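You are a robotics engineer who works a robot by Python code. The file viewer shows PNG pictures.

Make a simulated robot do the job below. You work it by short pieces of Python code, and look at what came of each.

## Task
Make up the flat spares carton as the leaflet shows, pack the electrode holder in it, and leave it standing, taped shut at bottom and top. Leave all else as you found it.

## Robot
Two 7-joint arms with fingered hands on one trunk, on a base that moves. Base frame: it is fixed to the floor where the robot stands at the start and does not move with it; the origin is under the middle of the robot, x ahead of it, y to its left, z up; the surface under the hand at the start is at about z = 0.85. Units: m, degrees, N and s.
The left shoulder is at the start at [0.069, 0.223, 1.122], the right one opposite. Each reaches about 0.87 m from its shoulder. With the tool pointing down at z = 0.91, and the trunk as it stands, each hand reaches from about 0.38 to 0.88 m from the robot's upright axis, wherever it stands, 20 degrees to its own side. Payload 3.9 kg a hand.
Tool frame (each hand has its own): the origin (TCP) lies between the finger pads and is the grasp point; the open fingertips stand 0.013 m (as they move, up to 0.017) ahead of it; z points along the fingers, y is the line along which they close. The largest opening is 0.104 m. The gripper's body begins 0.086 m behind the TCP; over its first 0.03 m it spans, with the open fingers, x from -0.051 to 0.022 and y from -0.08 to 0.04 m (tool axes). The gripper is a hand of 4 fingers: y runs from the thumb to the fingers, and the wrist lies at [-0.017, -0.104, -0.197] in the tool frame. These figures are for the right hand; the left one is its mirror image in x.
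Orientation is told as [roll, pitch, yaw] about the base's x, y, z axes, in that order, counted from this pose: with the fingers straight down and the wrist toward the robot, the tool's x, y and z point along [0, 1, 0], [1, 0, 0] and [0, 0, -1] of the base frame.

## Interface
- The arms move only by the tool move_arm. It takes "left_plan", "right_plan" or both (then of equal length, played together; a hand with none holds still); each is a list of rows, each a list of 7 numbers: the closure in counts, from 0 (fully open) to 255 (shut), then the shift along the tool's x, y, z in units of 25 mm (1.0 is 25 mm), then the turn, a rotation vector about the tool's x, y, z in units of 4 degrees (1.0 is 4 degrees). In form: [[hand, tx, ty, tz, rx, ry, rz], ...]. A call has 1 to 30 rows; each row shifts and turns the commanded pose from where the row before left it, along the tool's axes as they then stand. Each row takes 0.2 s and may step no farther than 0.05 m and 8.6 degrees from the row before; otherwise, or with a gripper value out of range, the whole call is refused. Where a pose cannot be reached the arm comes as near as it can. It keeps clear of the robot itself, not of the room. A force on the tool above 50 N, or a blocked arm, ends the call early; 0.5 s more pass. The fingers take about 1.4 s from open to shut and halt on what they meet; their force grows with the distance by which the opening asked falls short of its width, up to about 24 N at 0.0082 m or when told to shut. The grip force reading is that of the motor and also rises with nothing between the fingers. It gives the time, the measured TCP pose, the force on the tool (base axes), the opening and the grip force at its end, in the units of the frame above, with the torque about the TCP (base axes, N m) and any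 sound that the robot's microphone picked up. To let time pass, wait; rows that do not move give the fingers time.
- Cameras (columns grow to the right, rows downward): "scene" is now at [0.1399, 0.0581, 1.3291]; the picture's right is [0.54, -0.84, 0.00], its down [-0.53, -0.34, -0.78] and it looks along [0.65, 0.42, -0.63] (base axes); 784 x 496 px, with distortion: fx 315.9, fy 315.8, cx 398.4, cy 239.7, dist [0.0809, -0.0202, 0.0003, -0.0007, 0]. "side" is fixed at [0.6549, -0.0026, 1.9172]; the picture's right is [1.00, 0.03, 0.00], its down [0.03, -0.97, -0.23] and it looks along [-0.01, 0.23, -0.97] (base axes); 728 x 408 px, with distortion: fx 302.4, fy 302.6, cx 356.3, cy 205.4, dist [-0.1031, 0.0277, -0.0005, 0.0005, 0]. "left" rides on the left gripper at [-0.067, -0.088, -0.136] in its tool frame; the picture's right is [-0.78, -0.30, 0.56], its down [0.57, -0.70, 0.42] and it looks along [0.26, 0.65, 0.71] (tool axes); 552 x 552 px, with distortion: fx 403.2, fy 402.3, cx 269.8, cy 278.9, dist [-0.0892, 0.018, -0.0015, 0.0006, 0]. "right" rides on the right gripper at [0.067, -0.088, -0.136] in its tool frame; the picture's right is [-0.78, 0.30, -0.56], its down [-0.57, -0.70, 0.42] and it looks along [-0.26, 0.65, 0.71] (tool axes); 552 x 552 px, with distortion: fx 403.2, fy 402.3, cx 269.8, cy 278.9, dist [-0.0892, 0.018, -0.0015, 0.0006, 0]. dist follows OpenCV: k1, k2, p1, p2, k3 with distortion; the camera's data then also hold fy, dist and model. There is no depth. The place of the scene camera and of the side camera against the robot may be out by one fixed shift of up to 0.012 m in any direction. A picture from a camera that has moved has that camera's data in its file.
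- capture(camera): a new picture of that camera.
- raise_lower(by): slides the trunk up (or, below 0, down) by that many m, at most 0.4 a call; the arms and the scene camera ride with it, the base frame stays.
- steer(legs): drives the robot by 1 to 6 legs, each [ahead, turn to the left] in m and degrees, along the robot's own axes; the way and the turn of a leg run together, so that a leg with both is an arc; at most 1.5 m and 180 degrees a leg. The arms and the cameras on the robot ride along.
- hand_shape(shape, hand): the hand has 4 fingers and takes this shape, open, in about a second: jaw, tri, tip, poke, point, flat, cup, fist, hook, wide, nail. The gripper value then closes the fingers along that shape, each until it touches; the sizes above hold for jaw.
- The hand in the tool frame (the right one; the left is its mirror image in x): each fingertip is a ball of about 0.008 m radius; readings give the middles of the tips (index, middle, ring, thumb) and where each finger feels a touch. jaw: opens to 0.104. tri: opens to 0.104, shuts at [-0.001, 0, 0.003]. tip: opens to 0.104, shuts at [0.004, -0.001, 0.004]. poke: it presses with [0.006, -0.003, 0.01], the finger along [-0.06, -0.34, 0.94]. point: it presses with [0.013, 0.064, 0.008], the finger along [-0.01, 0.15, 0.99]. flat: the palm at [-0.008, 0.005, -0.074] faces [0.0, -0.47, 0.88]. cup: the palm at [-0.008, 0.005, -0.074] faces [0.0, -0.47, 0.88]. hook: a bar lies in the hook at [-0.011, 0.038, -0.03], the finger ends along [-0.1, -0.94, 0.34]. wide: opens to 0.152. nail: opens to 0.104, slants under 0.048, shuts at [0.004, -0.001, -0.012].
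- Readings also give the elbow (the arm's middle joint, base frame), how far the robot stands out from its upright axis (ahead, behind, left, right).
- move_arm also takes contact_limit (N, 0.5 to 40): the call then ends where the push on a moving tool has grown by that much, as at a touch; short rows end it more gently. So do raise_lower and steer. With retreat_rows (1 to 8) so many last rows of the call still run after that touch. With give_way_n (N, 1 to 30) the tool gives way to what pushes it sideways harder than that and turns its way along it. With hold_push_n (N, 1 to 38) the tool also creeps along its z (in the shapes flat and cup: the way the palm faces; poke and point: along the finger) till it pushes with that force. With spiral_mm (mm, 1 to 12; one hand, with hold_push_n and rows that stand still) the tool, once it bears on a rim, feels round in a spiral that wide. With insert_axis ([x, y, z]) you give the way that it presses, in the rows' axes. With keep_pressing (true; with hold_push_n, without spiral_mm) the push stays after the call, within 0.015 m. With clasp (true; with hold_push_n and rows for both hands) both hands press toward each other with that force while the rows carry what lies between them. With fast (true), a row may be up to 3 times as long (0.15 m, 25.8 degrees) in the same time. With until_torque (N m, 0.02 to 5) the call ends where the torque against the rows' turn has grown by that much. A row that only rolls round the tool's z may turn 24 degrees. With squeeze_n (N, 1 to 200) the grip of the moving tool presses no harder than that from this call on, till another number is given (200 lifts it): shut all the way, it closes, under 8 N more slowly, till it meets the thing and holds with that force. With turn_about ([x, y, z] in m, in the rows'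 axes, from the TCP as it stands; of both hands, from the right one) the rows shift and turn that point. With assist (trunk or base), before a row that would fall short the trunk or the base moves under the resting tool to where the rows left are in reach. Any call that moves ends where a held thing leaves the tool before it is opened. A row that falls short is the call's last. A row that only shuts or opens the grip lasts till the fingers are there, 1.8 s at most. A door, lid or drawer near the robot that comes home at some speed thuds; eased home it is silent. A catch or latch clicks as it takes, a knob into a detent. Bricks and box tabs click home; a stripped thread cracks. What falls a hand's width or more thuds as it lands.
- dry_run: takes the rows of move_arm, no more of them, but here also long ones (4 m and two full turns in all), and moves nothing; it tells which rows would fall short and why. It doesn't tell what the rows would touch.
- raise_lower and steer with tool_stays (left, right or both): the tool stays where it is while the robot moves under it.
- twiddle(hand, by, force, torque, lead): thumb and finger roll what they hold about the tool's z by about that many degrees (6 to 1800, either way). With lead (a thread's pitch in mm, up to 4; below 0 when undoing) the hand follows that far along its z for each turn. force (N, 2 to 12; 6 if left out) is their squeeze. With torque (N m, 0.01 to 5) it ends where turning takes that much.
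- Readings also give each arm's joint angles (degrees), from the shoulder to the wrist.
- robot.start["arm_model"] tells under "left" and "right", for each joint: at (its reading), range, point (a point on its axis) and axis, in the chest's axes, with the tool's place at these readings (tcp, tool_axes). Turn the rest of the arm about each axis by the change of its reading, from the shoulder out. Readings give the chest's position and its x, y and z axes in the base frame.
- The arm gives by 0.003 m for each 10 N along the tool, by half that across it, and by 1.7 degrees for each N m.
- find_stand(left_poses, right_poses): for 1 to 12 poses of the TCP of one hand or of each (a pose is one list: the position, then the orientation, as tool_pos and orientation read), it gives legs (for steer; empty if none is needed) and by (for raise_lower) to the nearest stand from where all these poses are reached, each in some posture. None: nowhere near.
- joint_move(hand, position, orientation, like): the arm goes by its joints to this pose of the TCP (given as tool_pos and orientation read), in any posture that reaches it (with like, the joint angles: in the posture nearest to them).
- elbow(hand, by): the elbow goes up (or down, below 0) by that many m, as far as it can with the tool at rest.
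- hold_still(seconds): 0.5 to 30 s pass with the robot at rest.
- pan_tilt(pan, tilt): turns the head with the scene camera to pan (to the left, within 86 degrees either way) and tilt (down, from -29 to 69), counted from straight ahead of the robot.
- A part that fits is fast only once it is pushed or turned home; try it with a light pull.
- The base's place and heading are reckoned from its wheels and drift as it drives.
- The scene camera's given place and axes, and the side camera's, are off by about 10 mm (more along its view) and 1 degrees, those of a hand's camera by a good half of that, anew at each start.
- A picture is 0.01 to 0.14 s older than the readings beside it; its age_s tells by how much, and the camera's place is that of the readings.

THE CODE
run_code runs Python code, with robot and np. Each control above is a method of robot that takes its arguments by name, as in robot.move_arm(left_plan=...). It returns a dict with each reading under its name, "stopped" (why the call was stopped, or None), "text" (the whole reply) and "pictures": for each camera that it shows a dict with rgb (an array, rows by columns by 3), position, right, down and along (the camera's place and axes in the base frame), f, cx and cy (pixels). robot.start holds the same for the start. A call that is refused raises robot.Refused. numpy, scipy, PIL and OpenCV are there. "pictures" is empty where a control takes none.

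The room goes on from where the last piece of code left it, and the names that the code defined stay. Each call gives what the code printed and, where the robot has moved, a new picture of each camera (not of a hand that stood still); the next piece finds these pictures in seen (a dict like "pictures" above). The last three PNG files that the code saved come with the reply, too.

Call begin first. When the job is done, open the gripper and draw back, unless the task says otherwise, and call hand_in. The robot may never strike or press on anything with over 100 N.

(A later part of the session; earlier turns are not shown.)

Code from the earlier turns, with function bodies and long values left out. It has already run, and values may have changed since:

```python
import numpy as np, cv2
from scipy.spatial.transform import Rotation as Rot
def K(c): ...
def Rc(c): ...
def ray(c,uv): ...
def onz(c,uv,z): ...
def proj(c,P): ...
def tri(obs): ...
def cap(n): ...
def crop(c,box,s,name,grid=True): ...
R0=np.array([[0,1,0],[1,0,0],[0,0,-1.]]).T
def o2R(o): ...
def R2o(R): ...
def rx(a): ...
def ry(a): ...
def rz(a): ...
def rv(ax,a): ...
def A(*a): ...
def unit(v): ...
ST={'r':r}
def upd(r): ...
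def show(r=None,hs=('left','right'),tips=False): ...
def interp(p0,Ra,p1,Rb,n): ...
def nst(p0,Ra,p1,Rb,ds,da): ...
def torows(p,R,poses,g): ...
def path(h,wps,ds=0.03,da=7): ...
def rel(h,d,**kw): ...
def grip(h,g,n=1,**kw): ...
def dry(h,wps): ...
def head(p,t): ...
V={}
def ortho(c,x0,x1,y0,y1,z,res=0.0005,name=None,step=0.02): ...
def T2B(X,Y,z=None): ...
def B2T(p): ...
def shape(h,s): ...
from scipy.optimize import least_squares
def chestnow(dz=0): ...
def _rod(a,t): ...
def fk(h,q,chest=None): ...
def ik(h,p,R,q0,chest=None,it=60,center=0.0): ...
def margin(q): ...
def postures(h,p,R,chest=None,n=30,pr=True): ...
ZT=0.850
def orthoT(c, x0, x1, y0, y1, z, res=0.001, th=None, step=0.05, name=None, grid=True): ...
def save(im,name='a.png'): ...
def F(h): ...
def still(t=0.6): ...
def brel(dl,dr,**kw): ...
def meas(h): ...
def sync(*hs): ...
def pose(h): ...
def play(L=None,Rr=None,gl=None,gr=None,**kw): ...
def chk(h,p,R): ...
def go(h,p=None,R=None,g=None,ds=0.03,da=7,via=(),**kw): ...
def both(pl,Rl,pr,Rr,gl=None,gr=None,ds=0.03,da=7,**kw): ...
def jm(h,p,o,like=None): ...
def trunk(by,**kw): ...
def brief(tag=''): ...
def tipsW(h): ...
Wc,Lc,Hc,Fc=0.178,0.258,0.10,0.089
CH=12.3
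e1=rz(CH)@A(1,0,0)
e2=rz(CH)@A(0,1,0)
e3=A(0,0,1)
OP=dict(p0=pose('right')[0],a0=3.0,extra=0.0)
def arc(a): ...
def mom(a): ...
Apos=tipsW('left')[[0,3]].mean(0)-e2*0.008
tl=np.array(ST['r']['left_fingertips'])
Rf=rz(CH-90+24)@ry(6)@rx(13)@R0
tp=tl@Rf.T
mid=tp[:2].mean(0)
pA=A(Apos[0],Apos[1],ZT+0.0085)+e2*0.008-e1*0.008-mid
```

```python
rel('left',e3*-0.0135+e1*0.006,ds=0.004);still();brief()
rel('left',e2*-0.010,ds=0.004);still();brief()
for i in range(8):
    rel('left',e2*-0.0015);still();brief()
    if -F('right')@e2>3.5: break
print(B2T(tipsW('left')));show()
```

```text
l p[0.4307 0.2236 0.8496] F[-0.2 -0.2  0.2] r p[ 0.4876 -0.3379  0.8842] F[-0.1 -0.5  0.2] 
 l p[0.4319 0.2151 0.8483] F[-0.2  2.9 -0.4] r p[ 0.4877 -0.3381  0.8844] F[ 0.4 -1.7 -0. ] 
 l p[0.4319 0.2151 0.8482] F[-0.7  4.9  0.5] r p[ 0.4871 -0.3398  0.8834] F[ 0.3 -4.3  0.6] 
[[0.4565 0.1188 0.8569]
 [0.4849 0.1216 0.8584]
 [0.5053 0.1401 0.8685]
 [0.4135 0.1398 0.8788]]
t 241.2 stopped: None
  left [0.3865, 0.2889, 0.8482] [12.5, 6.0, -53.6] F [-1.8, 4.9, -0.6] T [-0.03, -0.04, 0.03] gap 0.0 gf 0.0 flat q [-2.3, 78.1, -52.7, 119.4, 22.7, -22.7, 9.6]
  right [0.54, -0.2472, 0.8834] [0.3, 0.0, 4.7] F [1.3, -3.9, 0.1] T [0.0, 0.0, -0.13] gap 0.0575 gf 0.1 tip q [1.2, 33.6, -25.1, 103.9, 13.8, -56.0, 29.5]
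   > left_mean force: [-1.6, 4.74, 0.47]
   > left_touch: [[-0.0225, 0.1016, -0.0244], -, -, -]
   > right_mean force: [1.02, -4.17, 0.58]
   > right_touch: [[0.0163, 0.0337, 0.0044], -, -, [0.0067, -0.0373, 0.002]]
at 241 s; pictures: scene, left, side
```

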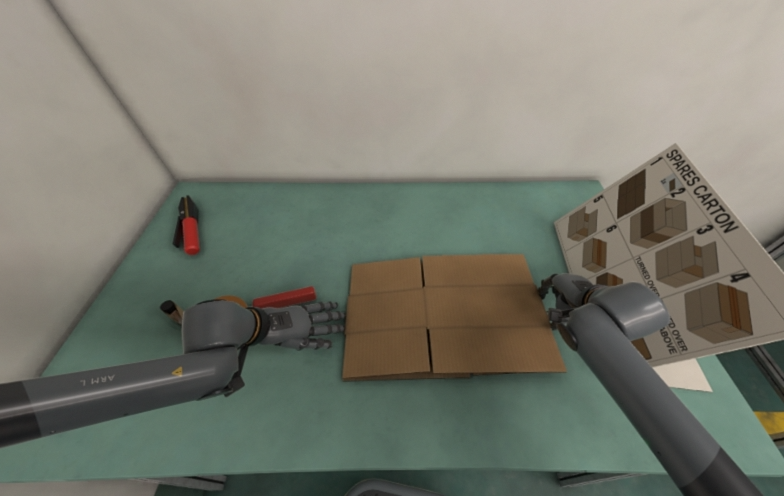

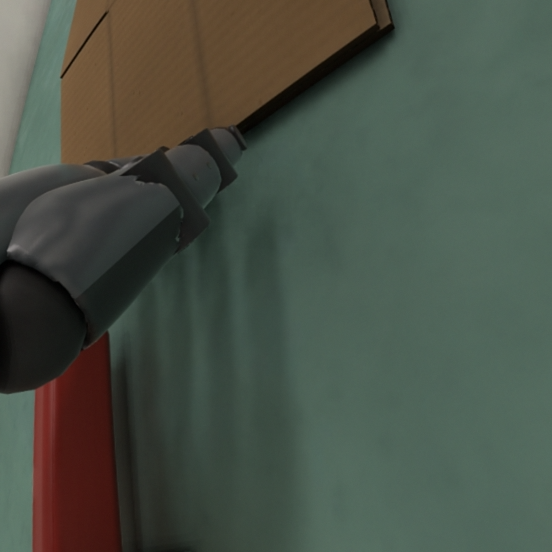

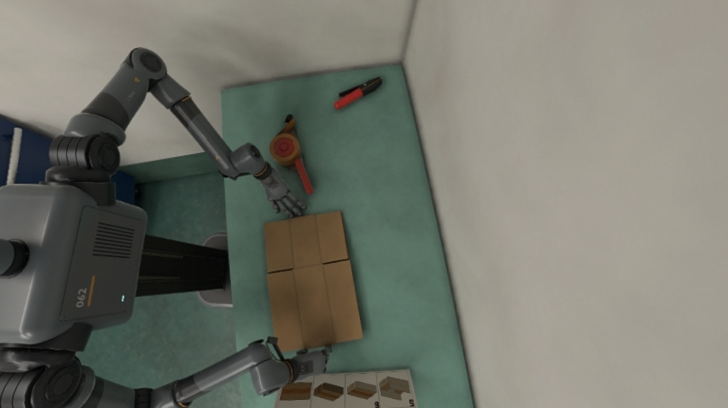

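```python
OP['dr']=0.0
def er(a): a=np.radians(a);return -e2*np.cos(a)+e3*np.sin(a)
def step(a,target):
    go('right',arc(a)+er(a)*OP['dr'],None,ds=0.005);still()
    fr=F('right')@er(a);brief('%d M%.2f fr%.1f dr%.1f'%(a,mom(a),fr,OP['dr']*1e3));
    OP['dr']+=np.clip((fr-target)*0.0004,-0.0015,0.0015);OP['a']=a
    return fr
for a in (13,18,24,30,36,42,48):
    if step(a,5.0)<1.5: break
else:
    sh=-e2*0.04;both(pose('left')[0]+sh,None,pose('right')[0]+sh,None,ds=0.005);OP['p0']=OP['p0']+sh
    for a in (54,60,65,70):
        if step(a,4.0)<1.2: break
show()
```

```text
13 M0.09 fr5.3 dr0.0 l p[0.432  0.2152 0.8481] F[-0.4  5.4 -0.4] r p[ 0.4869 -0.3377  0.8956] F[ 0.5 -5.3  0.7] 
18 M0.12 fr4.6 dr0.1 l p[0.4319 0.2155 0.848 ] F[-0.7  5.6 -0.4] r p[ 0.4859 -0.3329  0.9109] F[ 0.6 -4.6  0.8] 
24 M0.16 fr6.2 dr-0.0 l p[0.4321 0.2147 0.8477] F[-0.8  6.7 -0.5] r p[ 0.4879 -0.3273  0.9291] F[ 0.3 -6.   1.7] 
30 M0.20 fr5.6 dr0.5 l p[0.4315 0.215  0.847 ] F[-0.6  4.7 -0.5] r p[ 0.486  -0.3191  0.9441] F[ 0.7 -5.4  1.8] 
36 M0.24 fr6.4 dr0.7 l p[0.4311 0.2148 0.8471] F[-0.8  5.3 -0.8] r p[ 0.4871 -0.3098  0.9614] F[ 0.4 -5.9  2.6] 
42 M0.28 fr7.3 dr1.3 l p[0.4317 0.2154 0.8467] F[-1.   6.5 -0.9] r p[ 0.4869 -0.2974  0.9763] F[ 0.9 -6.5  3.7] 
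48 M0.32 fr5.8 dr2.2 l p[0.4317 0.2154 0.8468] F[-1.6  6.3 -0.6] r p[ 0.4847 -0.2851  0.9917] F[ 0.8 -5.2  3.1] 
54 M0.22 fr6.4 dr2.5 l p[0.4323 0.1758 0.8478] F[-1.2  6.8 -1. ] r p[ 0.4865 -0.3113  1.0037] F[ 0.  -4.8  4.4] 
60 M0.31 fr5.8 dr3.4 l p[0.4338 0.175  0.8484] F[-0.6  4.  -1.7] r p[ 0.4864 -0.2956  1.0146] F[ 1.  -4.4  4.1] 
65 M0.31 fr3.8 dr4.2 l p[0.4339 0.1749 0.8485] F[-1.   3.9 -1.4] r p[ 0.4862 -0.2818  1.0224] F[ 0.6 -3.2  2.7] 
70 M0.27 fr3.0 dr4.1 l p[0.433  0.1728 0.8474] F[-0.9  1.8 -1.4] r p[ 0.4871 -0.2664  1.0284] F[ 0.  -2.5  2.3] 
t 263.7 stopped: None
  left [0.3951, 0.2474, 0.8474] [12.7, 6.2, -53.9] F [-1.3, 2.5, -1.9] T [0.06, 0.03, -0.04] gap 0.0002 gf 0.0 flat q [0.3, 71.9, -53.9, 120.1, 20.3, -29.6, 10.2]
  right [0.5269, -0.175, 1.0284] [0.6, 0.1, 4.8] F [0.5, -1.5, 1.9] T [0.02, -0.03, -0.06] gap 0.0549 gf 0.2 tip q [8.9, 33.1, -26.1, 123.8, 14.4, -82.0, 36.4]
   > left_mean force: [-1.23, 1.63, -1.4]
   > left_touch: [[-0.0205, 0.0998, -0.0267], -, -, -]
   > right_mean force: [0.48, -2.43, 2.3]
   > right_touch: [[0.0163, 0.0329, 0.006], -, -, [0.0064, -0.0347, 0.0064]]
at 264 s; pictures: scene, right, left, side
```

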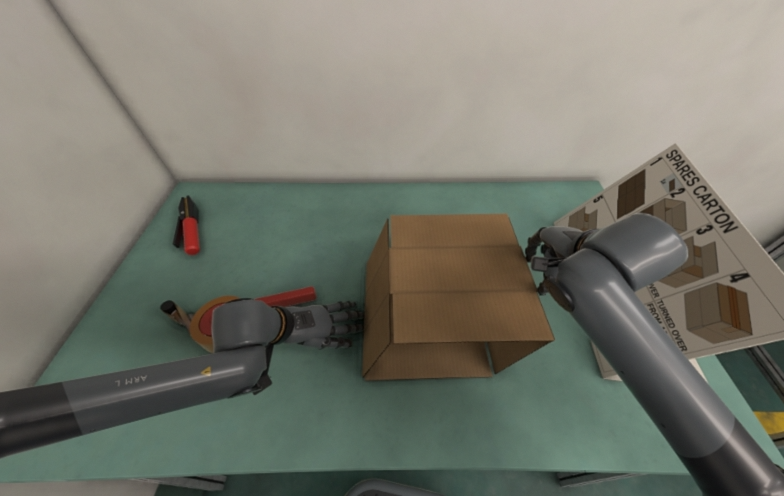

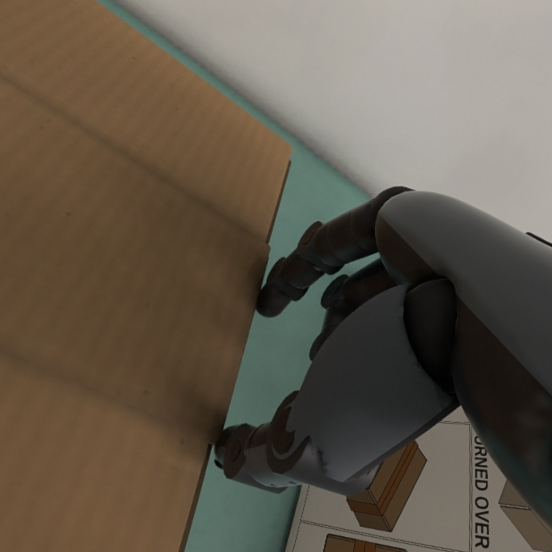

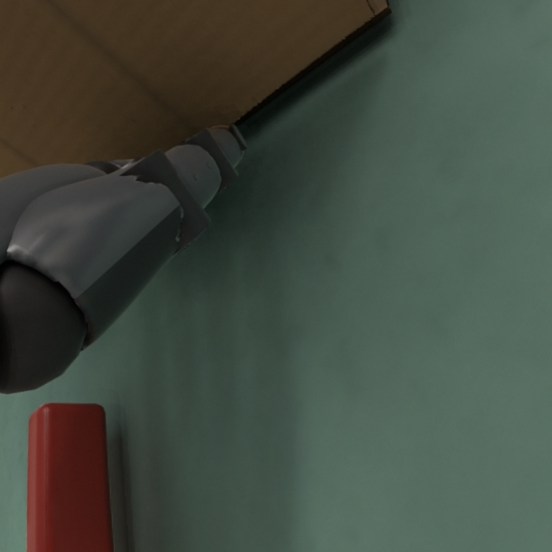

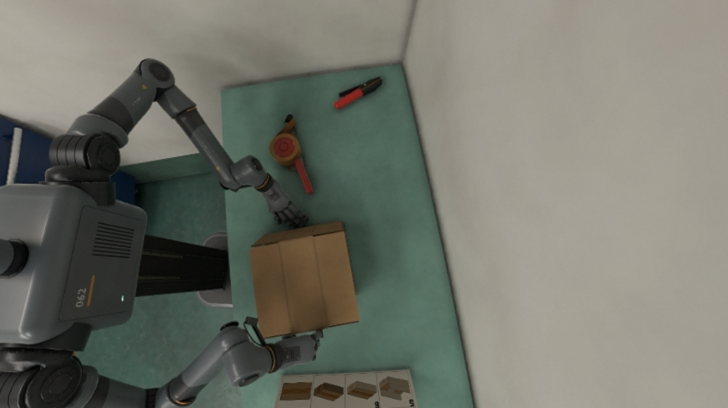

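```python
OP['dr']-=0.0005
for a in (75,80,85,90,95,100,105):
    step(a,3.5 if a<90 else 2.8)
    if np.linalg.norm(F('right'))<0.7: break
show()
```

```text
75 M0.19 fr0.8 dr3.2 l p[0.4338 0.1713 0.8503] F[-0.4  2.7  0.8] r p[ 0.4849 -0.2486  1.0308] F[ 0.3 -1.2  0.5] 
80 M0.20 fr0.6 dr2.1 l p[0.4334 0.1733 0.8481] F[-0.1  1.1  0.1] r p[ 0.4848 -0.2356  1.033 ] F[ 0.1 -1.2  0.4] 
85 M0.19 fr0.9 dr0.9 l p[0.4333 0.1733 0.848 ] F[-0.4  2.1 -0.7] r p[ 0.4829 -0.2186  1.0339] F[ 0.4 -1.1  0.8] 
90 M0.17 fr0.5 dr-0.1 l p[0.4334 0.173  0.848 ] F[-0.4  1.4 -1.2] r p[ 0.4823 -0.2029  1.0338] F[-0.1 -1.   0.5] 
95 M0.18 fr0.2 dr-1.0 l p[0.433  0.173  0.8496] F[-0.  -0.4  0.1] r p[ 0.4826 -0.188   1.0317] F[-0.3 -1.   0.2] 
100 M0.19 fr-0.0 dr-2.1 l p[0.4339 0.1732 0.8485] F[-0.2  1.4 -0.8] r p[ 0.4824 -0.1728  1.0296] F[-0.2 -1.1  0.2] 
105 M0.13 fr0.1 dr-3.2 l p[0.4332 0.1729 0.8488] F[-0.1  0.1  0.2] r p[ 0.4811 -0.1583  1.0239] F[ 0.1 -0.7  0.3] 
t 276.8 stopped: None
  left [0.3953, 0.2476, 0.8488] [12.6, 5.8, -53.8] F [-0.4, -1.0, -0.3] T [0.01, 0.01, 0.0] gap 0.0002 gf 0.2 flat q [0.3, 71.9, -53.9, 120.2, 20.4, -29.4, 10.3]
  right [0.5016, -0.0697, 1.0239] [0.5, 0.0, 4.9] F [-0.4, -0.6, -0.2] T [0.02, -0.01, 0.03] gap 0.0559 gf 0.0 tip q [14.4, 23.5, -40.5, 121.8, 2.2, -88.5, 45.8]
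   > left_mean force: [-0.14, 0.08, 0.23]
   > right_mean force: [0.25, -0.66, 0.31]
   > right_touch: [-, -, -, [0.0082, -0.0378, 0.0064]]
at 277 s; pictures: scene, right, side
```

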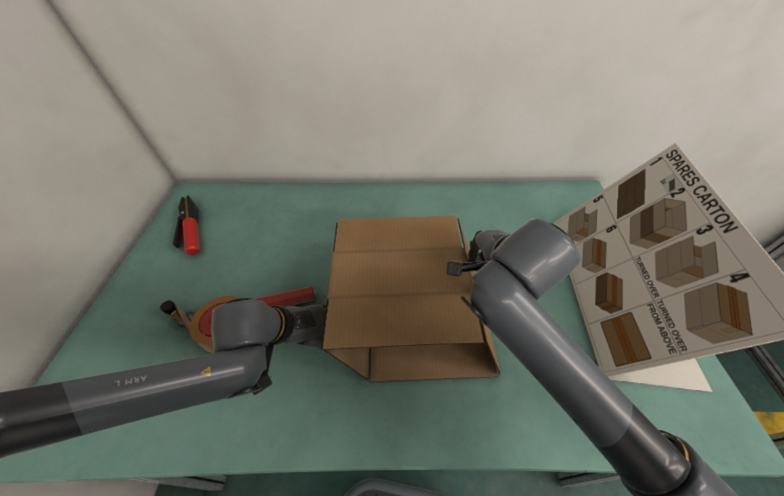

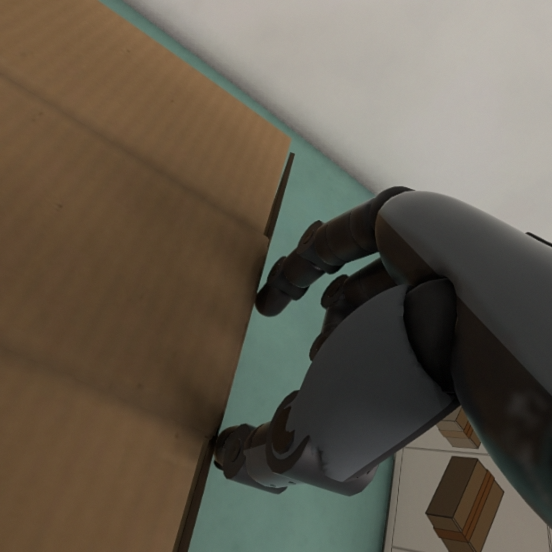

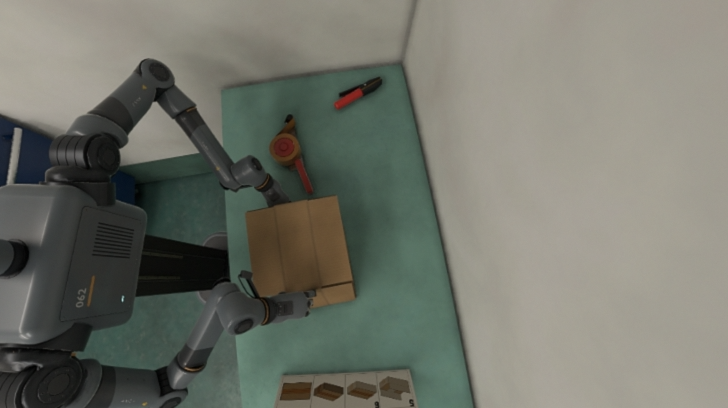

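```python
for a in (110,116):
    step(a,0.5)
V['ob']=cap('scene')
for a in (108,100,92,84,78):
    go('right',arc(a)+er(a)*OP['dr'],None,ds=0.005);still();brief('%d M%.2f'%(a,mom(a)))
c=cap('scene');crop(c,(290,190,560,410),4,'a.png');crop(V['ob'],(290,190,560,410),4,'b.png')
```

```text
110 M0.15 fr-0.2 dr-4.3 l p[0.4333 0.173  0.8488] F[-0.2 -0.1  0.3] r p[ 0.4818 -0.1444  1.0188] F[-0.2 -0.9  0.1] 
116 M0.15 fr0.7 dr-4.6 l p[0.4333 0.173  0.8487] F[-0.1  0.1  0.1] r p[ 0.4804 -0.128   1.012 ] F[-0.3 -0.5  1. ] 
108 M0.17 l p[0.4332 0.173  0.8488] F[-0.  -0.2  0.3] r p[ 0.481  -0.151   1.0206] F[ 0.3 -0.8  0.7] 
100 M-0.05 l p[0.4333 0.1731 0.8488] F[-0.3  0.1 -0.1] r p[ 0.4817 -0.1728  1.0274] F[-0.3  0.2 -0.3] 
92 M-0.01 l p[0.4333 0.1731 0.8488] F[-0.  -0.4  0.2] r p[ 0.4822 -0.1978  1.0288] F[0.  0.1 0.4] 
84 M0.04 l p[0.4333 0.173  0.8488] F[0.1 0.2 0.3] r p[ 0.4826 -0.2221  1.028 ] F[ 0.1 -0.2 -0. ] 
78 M-0.02 l p[0.4332 0.173  0.8488] F[-0.1  0.2 -0.1] r p[ 0.4833 -0.2399  1.0249] F[0.1 0.1 0. ]
at 290 s; pictures: scene, right, side, a.png, b.png
```

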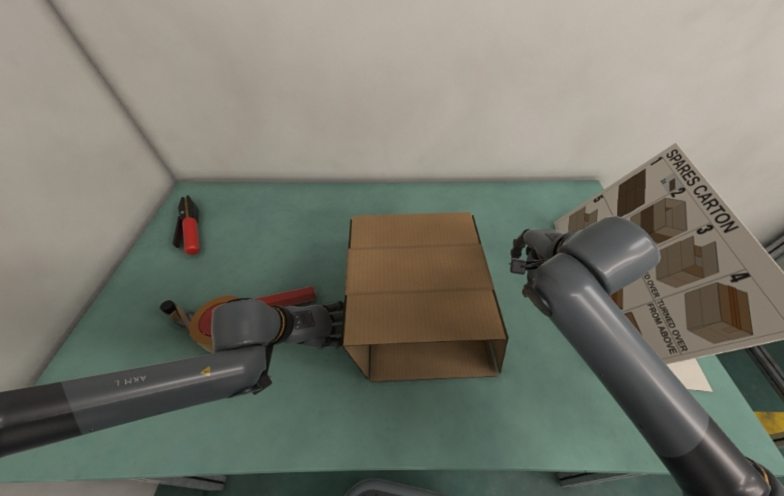

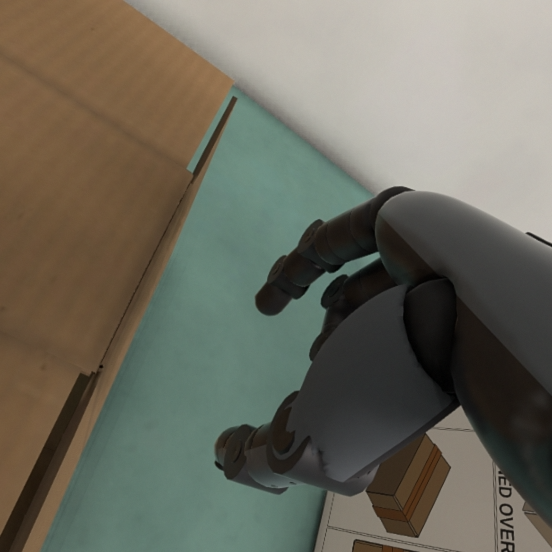

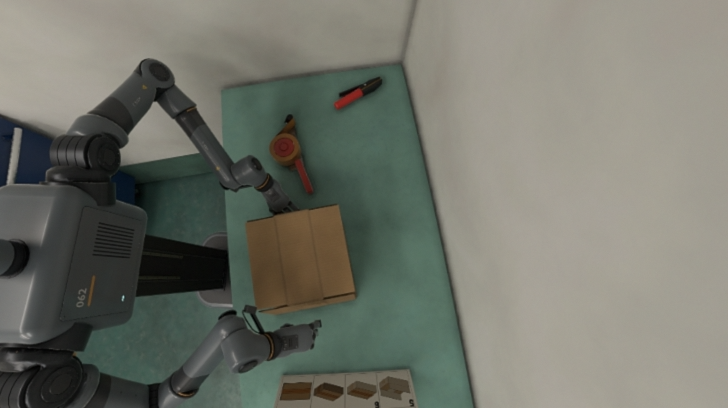

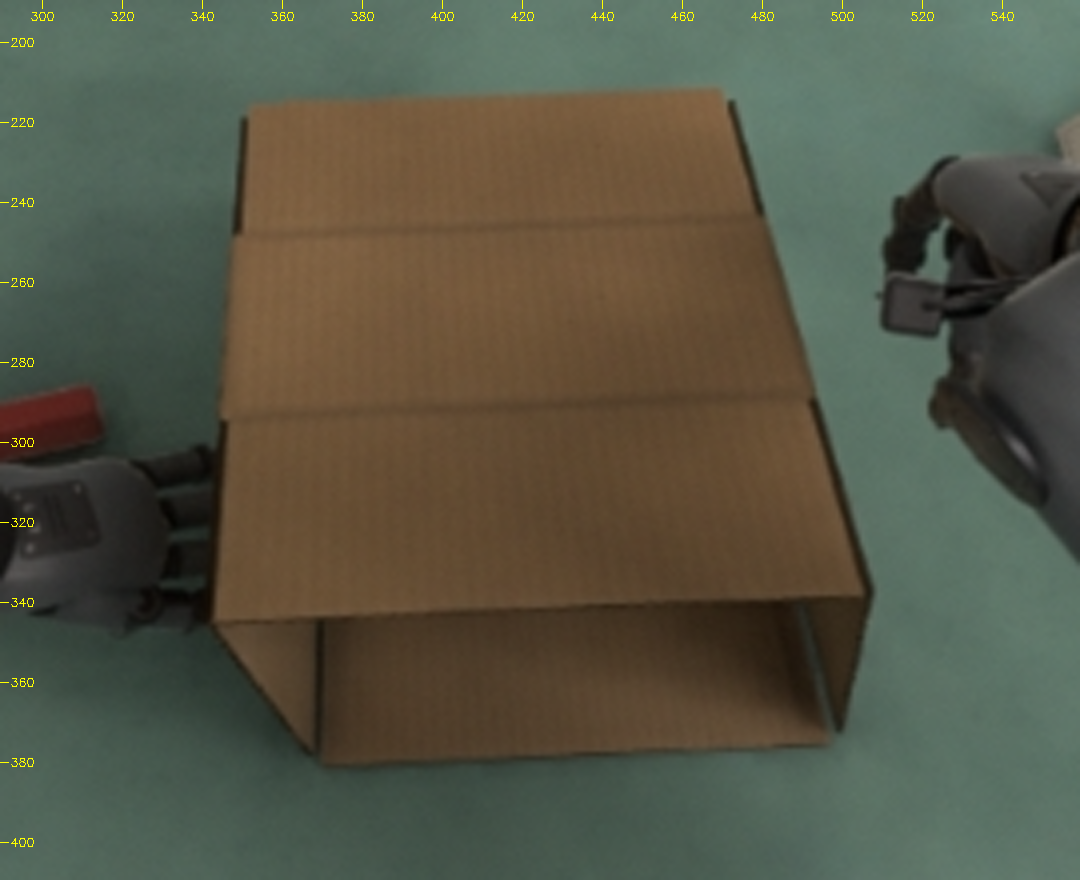

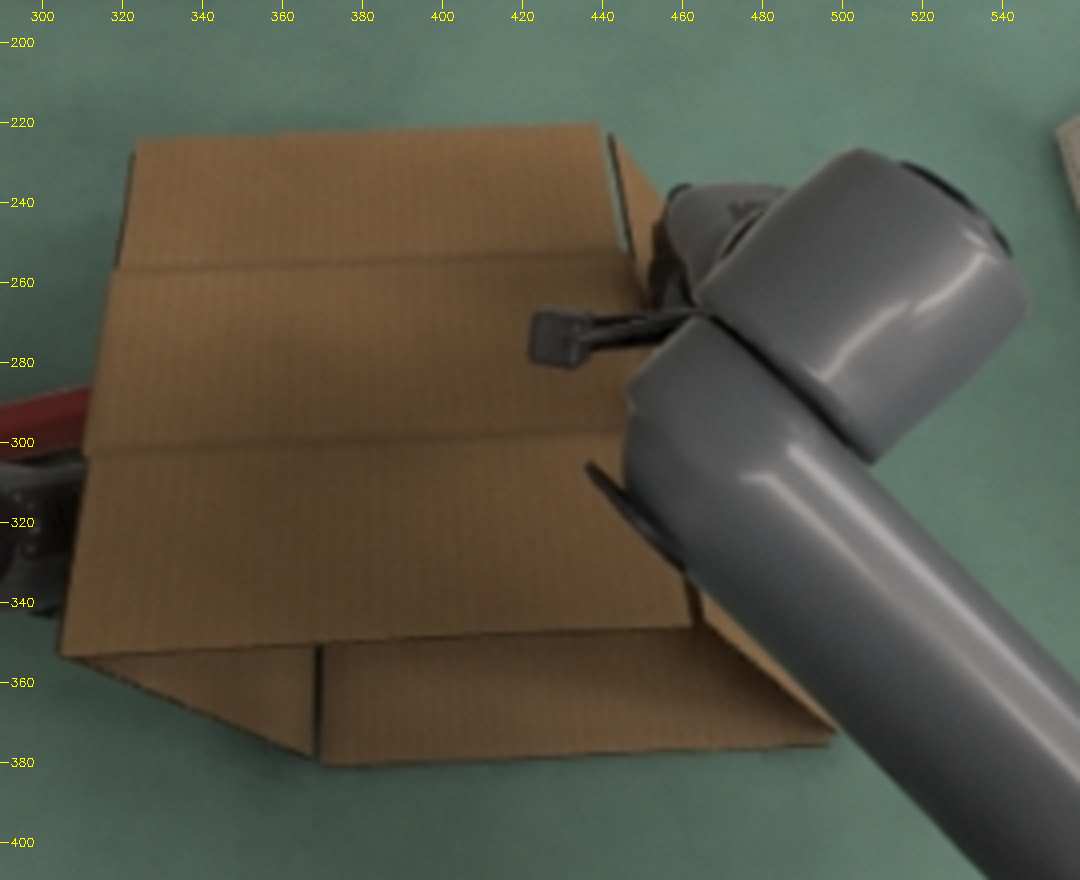

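```python
def cb(P): P=np.array(P);return np.c_[P@e1,P@e2,P[:,2]]
print('bottom',cb(onz(c,[[370,381],[497,375]],0.853)))
for z in (1.025,1.03,1.035): print('top',cb(onz(c,[[344.5,345],[505,338],[352,215.5],[470,211.5]],z)))
print('ob top',cb(onz(V['ob'],[[307,353],[462,346]],1.012)))
s=cap('side');crop(s,(220,180,380,330),6,'a.png')
```

```text
bottom [[ 0.3406  0.0345  0.853 ]
 [ 0.3433 -0.2214  0.853 ]]
top [[ 0.3459  0.0641  1.025 ]
 [ 0.3481 -0.1956  1.025 ]
 [ 0.6363  0.0686  1.025 ]
 [ 0.6383 -0.1935  1.025 ]]
top [[ 0.3439  0.0633  1.03  ]
 [ 0.346  -0.1938  1.03  ]
 [ 0.6314  0.0678  1.03  ]
 [ 0.6334 -0.1917  1.03  ]]
top [[ 0.3419  0.0625  1.035 ]
 [ 0.344  -0.192   1.035 ]
 [ 0.6265  0.0669  1.035 ]
 [ 0.6285 -0.19    1.035 ]]
ob top [[ 0.3416  0.1254  1.012 ]
 [ 0.3424 -0.1269  1.012 ]]
at 290 s; pictures: a.png
```

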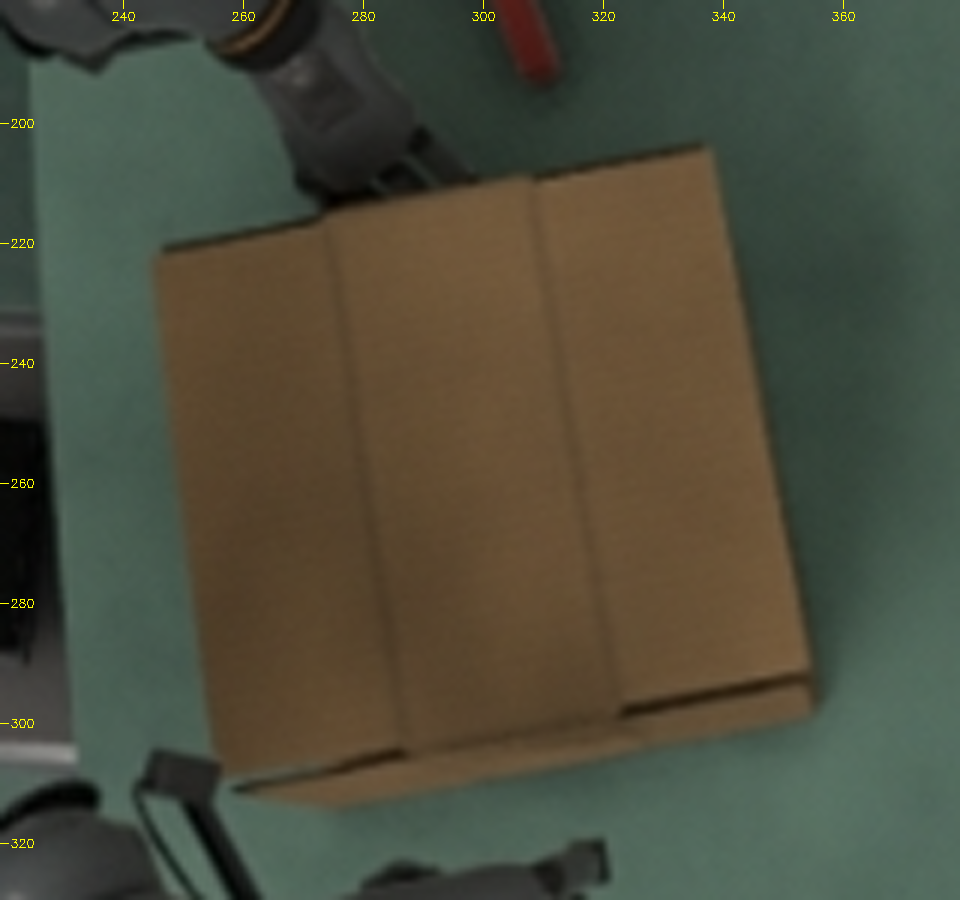

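```python
rel('left',e2*0.04+e3*0.03);rel('left',e2*0.03+e3*0.2)
go('right',T2B(0.48,-0.25,1.13),[0,0,5])
shape('right','flat')
CAL=[]
def tipgo(h,P,R,i=1,**kw):
    R=o2R(R) if np.ndim(R)==1 else R
    return go(h,np.array(P)-R@np.array(ST['r'][h+'_fingertips'][i]),R,**kw)
still()
sets=[((0.45,0.15,1.15),(0.45,-0.10,1.15)),((0.72,0.15,1.10),(0.72,-0.12,1.10)),((0.72,0.2,0.90),(0.72,-0.22,0.90)),((0.40,0.16,0.95),(0.42,-0.28,0.95))]
for k,(a,b) in enumerate(sets):
    if k==3:
        tipgo('left',T2B(0.70,0.2,1.10),[0,0,-25]);tipgo('right',T2B(0.70,-0.24,1.10),[0,0,25])
        tipgo('left',T2B(0.40,0.16,1.10),[0,0,-45]);tipgo('right',T2B(0.50,-0.28,1.10),[0,0,25]);b=(0.50,-0.28,0.95)
    tipgo('left',T2B(*a),[0,0,-45 if k in(0,3) else -25]);tipgo('right',T2B(*b),[0,0,60 if k==0 else 25])
    still(0.8);s1,s2=cap('scene'),cap('side')
    for h in ('left','right'): CAL.append((tipsW(h)[1],s1,s2))
tiles=[]
def tile(c,P,rad,w=14,s=10):
    uv=proj(c,P)[0];x0,y0=int(round(uv[0]))-w,int(round(uv[1]))-w
    o=cv2.resize(np.ascontiguousarray(cv2.copyMakeBorder(c['rgb'],50,50,50,50,0)[y0+50:y0+50+2*w+1,x0+50:x0+50+2*w+1]),None,fx=s,fy=s,interpolation=cv2.INTER_CUBIC)
    o=np.clip(o.astype(float)*1.6,0,255).astype(np.uint8)
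    r_=rad*c['f']/((P-np.array(c['position']))@np.array(c['along']))
    cv2.circle(o,(int((uv[0]-x0+.5)*s),int((uv[1]-y0+.5)*s)),int(r_*s),(255,0,0),1);return o
for j in (1,2):
    t=[tile(x[j],x[0],0.008) for x in CAL];tiles+=[np.hstack(t[:4]),np.hstack(t[4:])]
save(np.vstack(tiles))
```

```text
STOP: None ['right hand out of reach, approached as far as the arm can: row 8 (row 8: joint 4, 6 at its end (1 is at the shoulder); short by 0.01 m and 3.0 degrees)']
!! right err 0.0102 3.5
!! left err 0.0051 0.8
STOP: stopped in row 8 (right hand): the force on the tool passed its limit at 53 N (the readings are from after the stop); the commanded pose is now the measured one []
!! right err 0.0720 2.2
at 325 s; hardest force stop 53 N; pictures: scene, right, left, side, a.png
```

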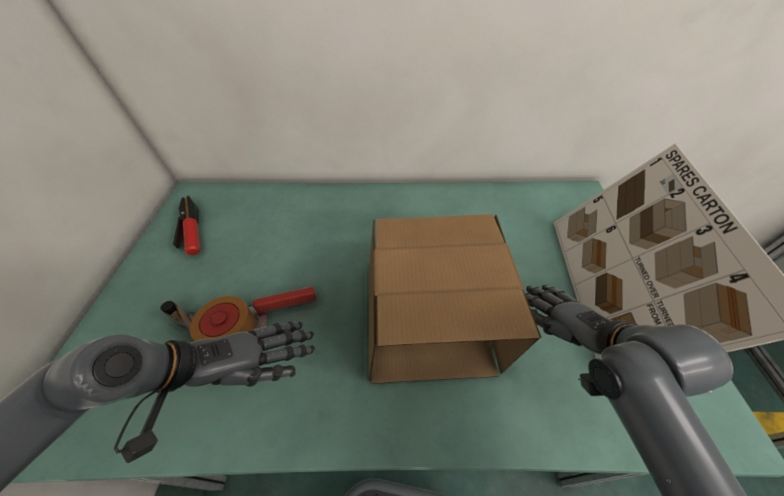

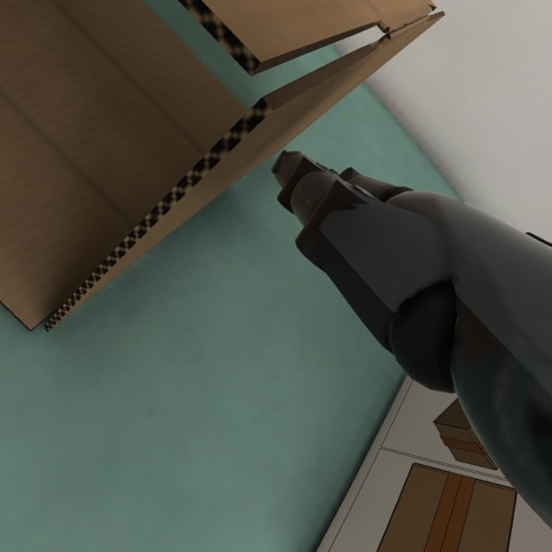

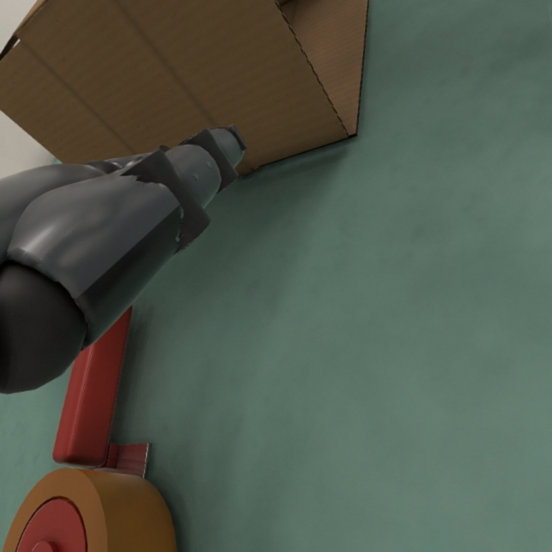

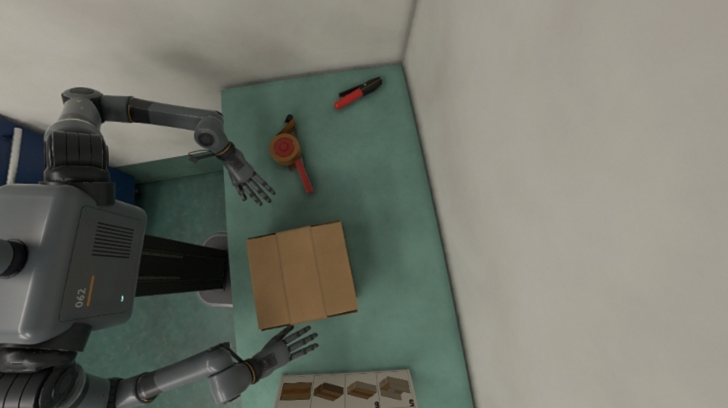

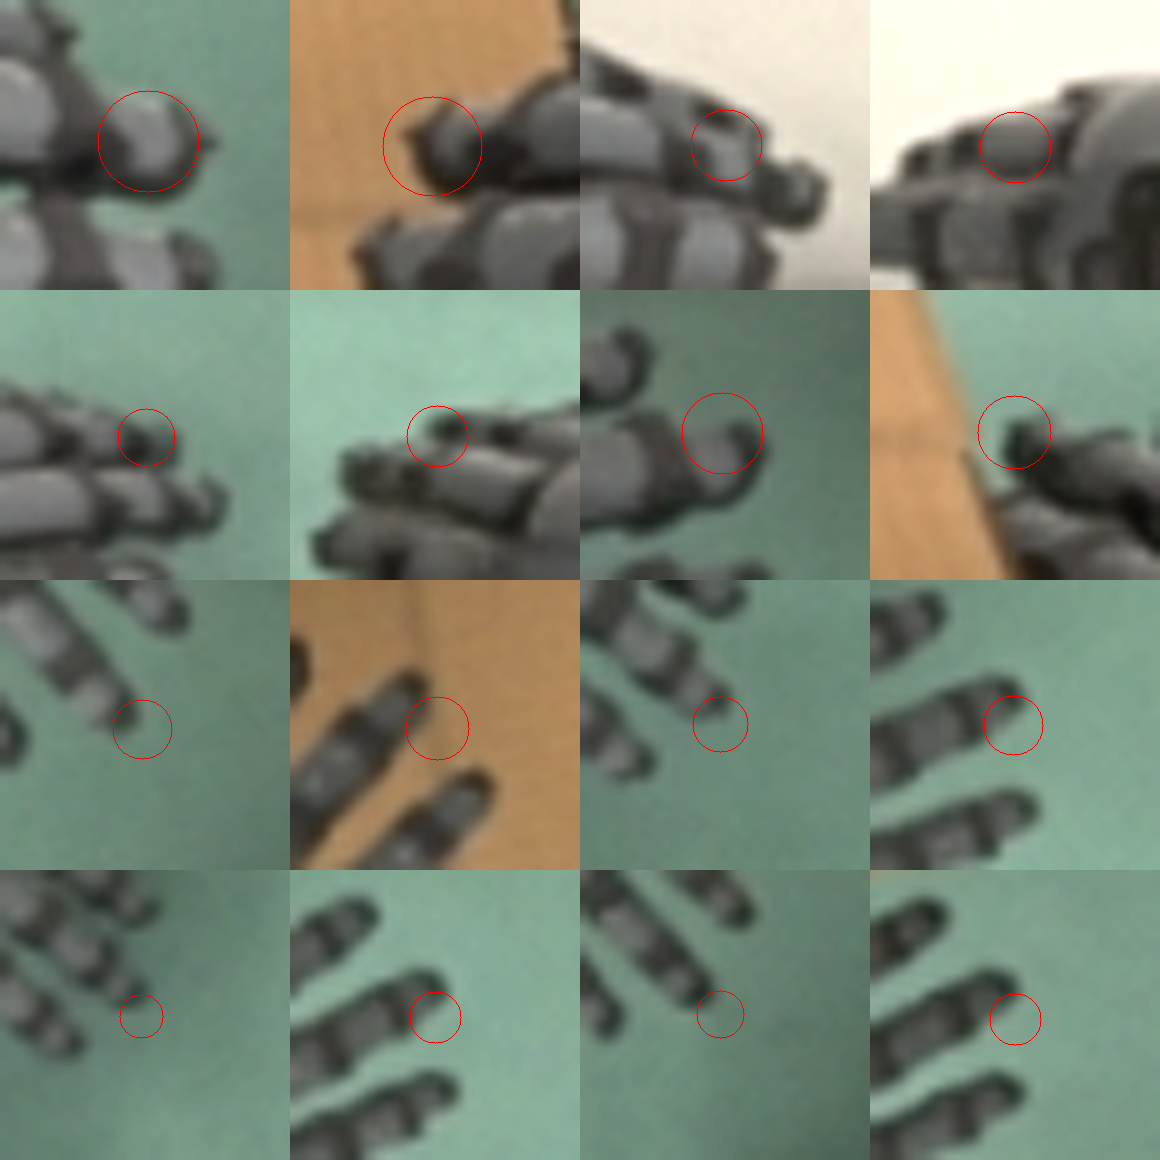

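```python
off={1:[(0.4,0.7),(2.3,0.4),None,None,(0.5,0.7),(1.8,0.0),(0,2.2),(2.3,1.5)],2:[(-3.3,-2.8),(-3.7,-3.0),(-2.0,-2.8),(-1.7,-2.2),(-2.0,-2.9),(-1.2,-2.4),(-3.0,-3.2),(-2.2,-2.3)]}
COR={}
def corr(c,x):
    if c.get('cor'): return c
    d=dict(c);Rm=Rc(c);Rn=Rot.from_rotvec(x[3:]).as_matrix()@Rm
    d['position']=np.array(c['position'])+x[:3]@Rm;d['right'],d['down'],d['along']=Rn;d['cor']=True;return d
for j,n in ((1,'scene'),(2,'side')):
    def res(x):
        o=[(proj(corr(cl[j],x),cl[0])[0]-proj(cl[j],cl[0])[0]-of)/0.5 for cl,of in zip(CAL,off[j]) if of is not None]
        return np.r_[np.ravel(o),x[:3]/0.012,x[3:]/0.015]
    s_=least_squares(res,np.zeros(6),x_scale=0.01);COR[n]=s_.x;print(n,s_.x,np.round(s_.fun[:-6]*0.5,1))
COR['left']=np.zeros(6);COR['right']=np.zeros(6)
def cap(n): return corr(robot.capture(camera=n)['pictures'][n],COR[n])
c=cap('scene');crop(c,(330,190,570,410),4,'a.png')
s=cap('side');crop(s,(220,200,380,350),6,'b.png')
show()
```

```text
scene [-0.0022  0.0005  0.0066 -0.003   0.0004 -0.0002] [-0.3  0.   0.1  0.2 -0.2 -0.  -0.2  0.4  0.2 -0.4  0.3 -0.3]
side [ 0.0049  0.0025  0.0079  0.007  -0.0016 -0.0003] [ 0.1 -0.4  0.6  0.6 -0.1 -0.5 -0.4 -0.3  0.2 -0.1 -0.6  0.1  0.4  0.3 -0.1  0.2]
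t 325.1 stopped: None
  left [0.2828, 0.2963, 0.9288] [-0.5, 0.0, -44.8] F [-0.1, 0.7, -0.3] T [-0.02, 0.0, 0.03] gap 0.0002 gf 0.0 flat q [-47.5, 47.5, 11.3, 120.3, -99.0, 49.8, 120.2]
  right [0.4395, -0.2207, 0.9302] [-0.2, -0.1, 25.0] F [0.2, -0.6, -0.4] T [-0.03, -0.02, 0.01] gap 0.0 gf 0.1 flat q [-16.3, 28.6, -15.7, 126.8, 23.0, -64.1, -0.5]
   > left_mean force: [0.28, -0.08, -0.26]
   > right_mean force: [-0.14, 0.12, 0.0]
   > stops so far: 1, the hardest at 53 N
at 325 s; pictures: a.png, b.png
```

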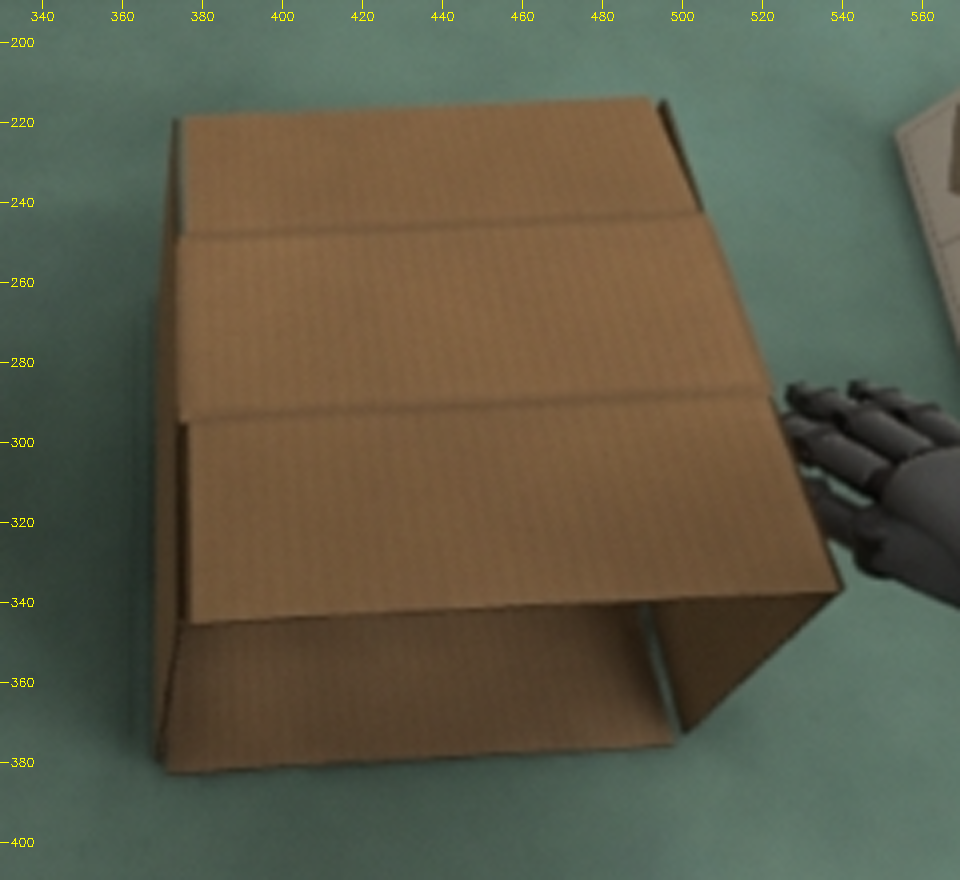

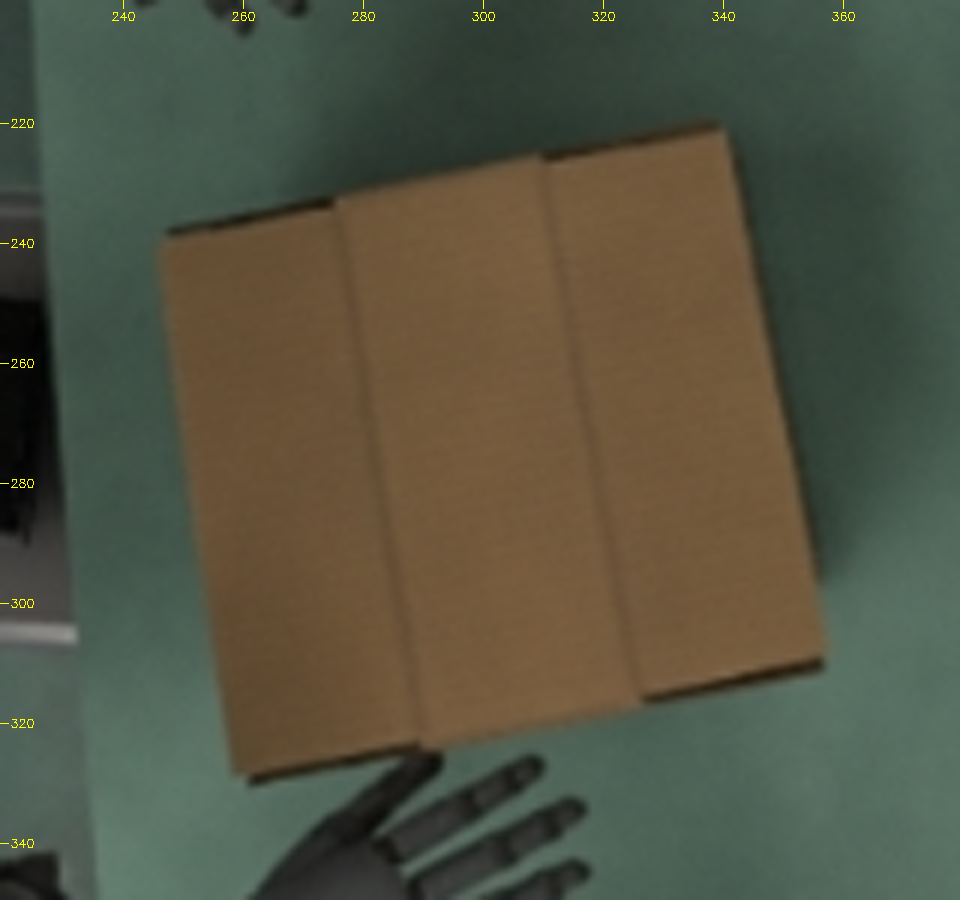

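```python
pp={'fBL':((376,218.5),(340,221.5)),'fBR':((492,213.5),(357,308.5)),'fFL':((377,345.5),(246,239.3)),'fFR':((537.5,336.5),(258,329)),'wBL':((374,249),(309.5,225.3)),'wBR':((506,242.5),(326,317)),'wFL':((374.5,295),(275,232.5)),'wFR':((522,288),(289.5,324.5))}
for k,(u,v) in pp.items():
    X,e=tri([(c,u),(s,v)]);print(k,cb([X])[0],e)
print(cb(onz(c,[[371,382.5],[498,375.5]],0.852)))
rc=cap('right');crop(rc,(100,0,460,200),3,'a.png')
```

```text
fBL [0.6269 0.0177 1.0267] [array([0., 0.]), array([-0., -0.])]
fBR [ 0.6298 -0.2353  1.0288] [array([-0.1, -0. ]), array([-0. ,  0.1])]
fFL [0.3447 0.0148 1.0312] [array([-0.6, -0.1]), array([0. , 0.3])]
fFR [ 0.3489 -0.2401  1.0358] [array([0.3, 0.1]), array([ 0.1, -0.2])]
wBL [0.537  0.0213 1.0337] [array([-0.3, -0.1]), array([0. , 0.2])]
wBR [ 0.5413 -0.2412  1.0361] [array([-0., -0.]), array([-0., -0.])]
wFL [0.4335 0.0191 1.0337] [array([-0.2, -0. ]), array([0. , 0.1])]
wFR [ 0.4378 -0.243   1.0345] [array([0.3, 0. ]), array([ 0. , -0.2])]
[[ 0.3431  0.0347  0.852 ]
 [ 0.3476 -0.2202  0.852 ]]
at 325 s; pictures: a.png
```

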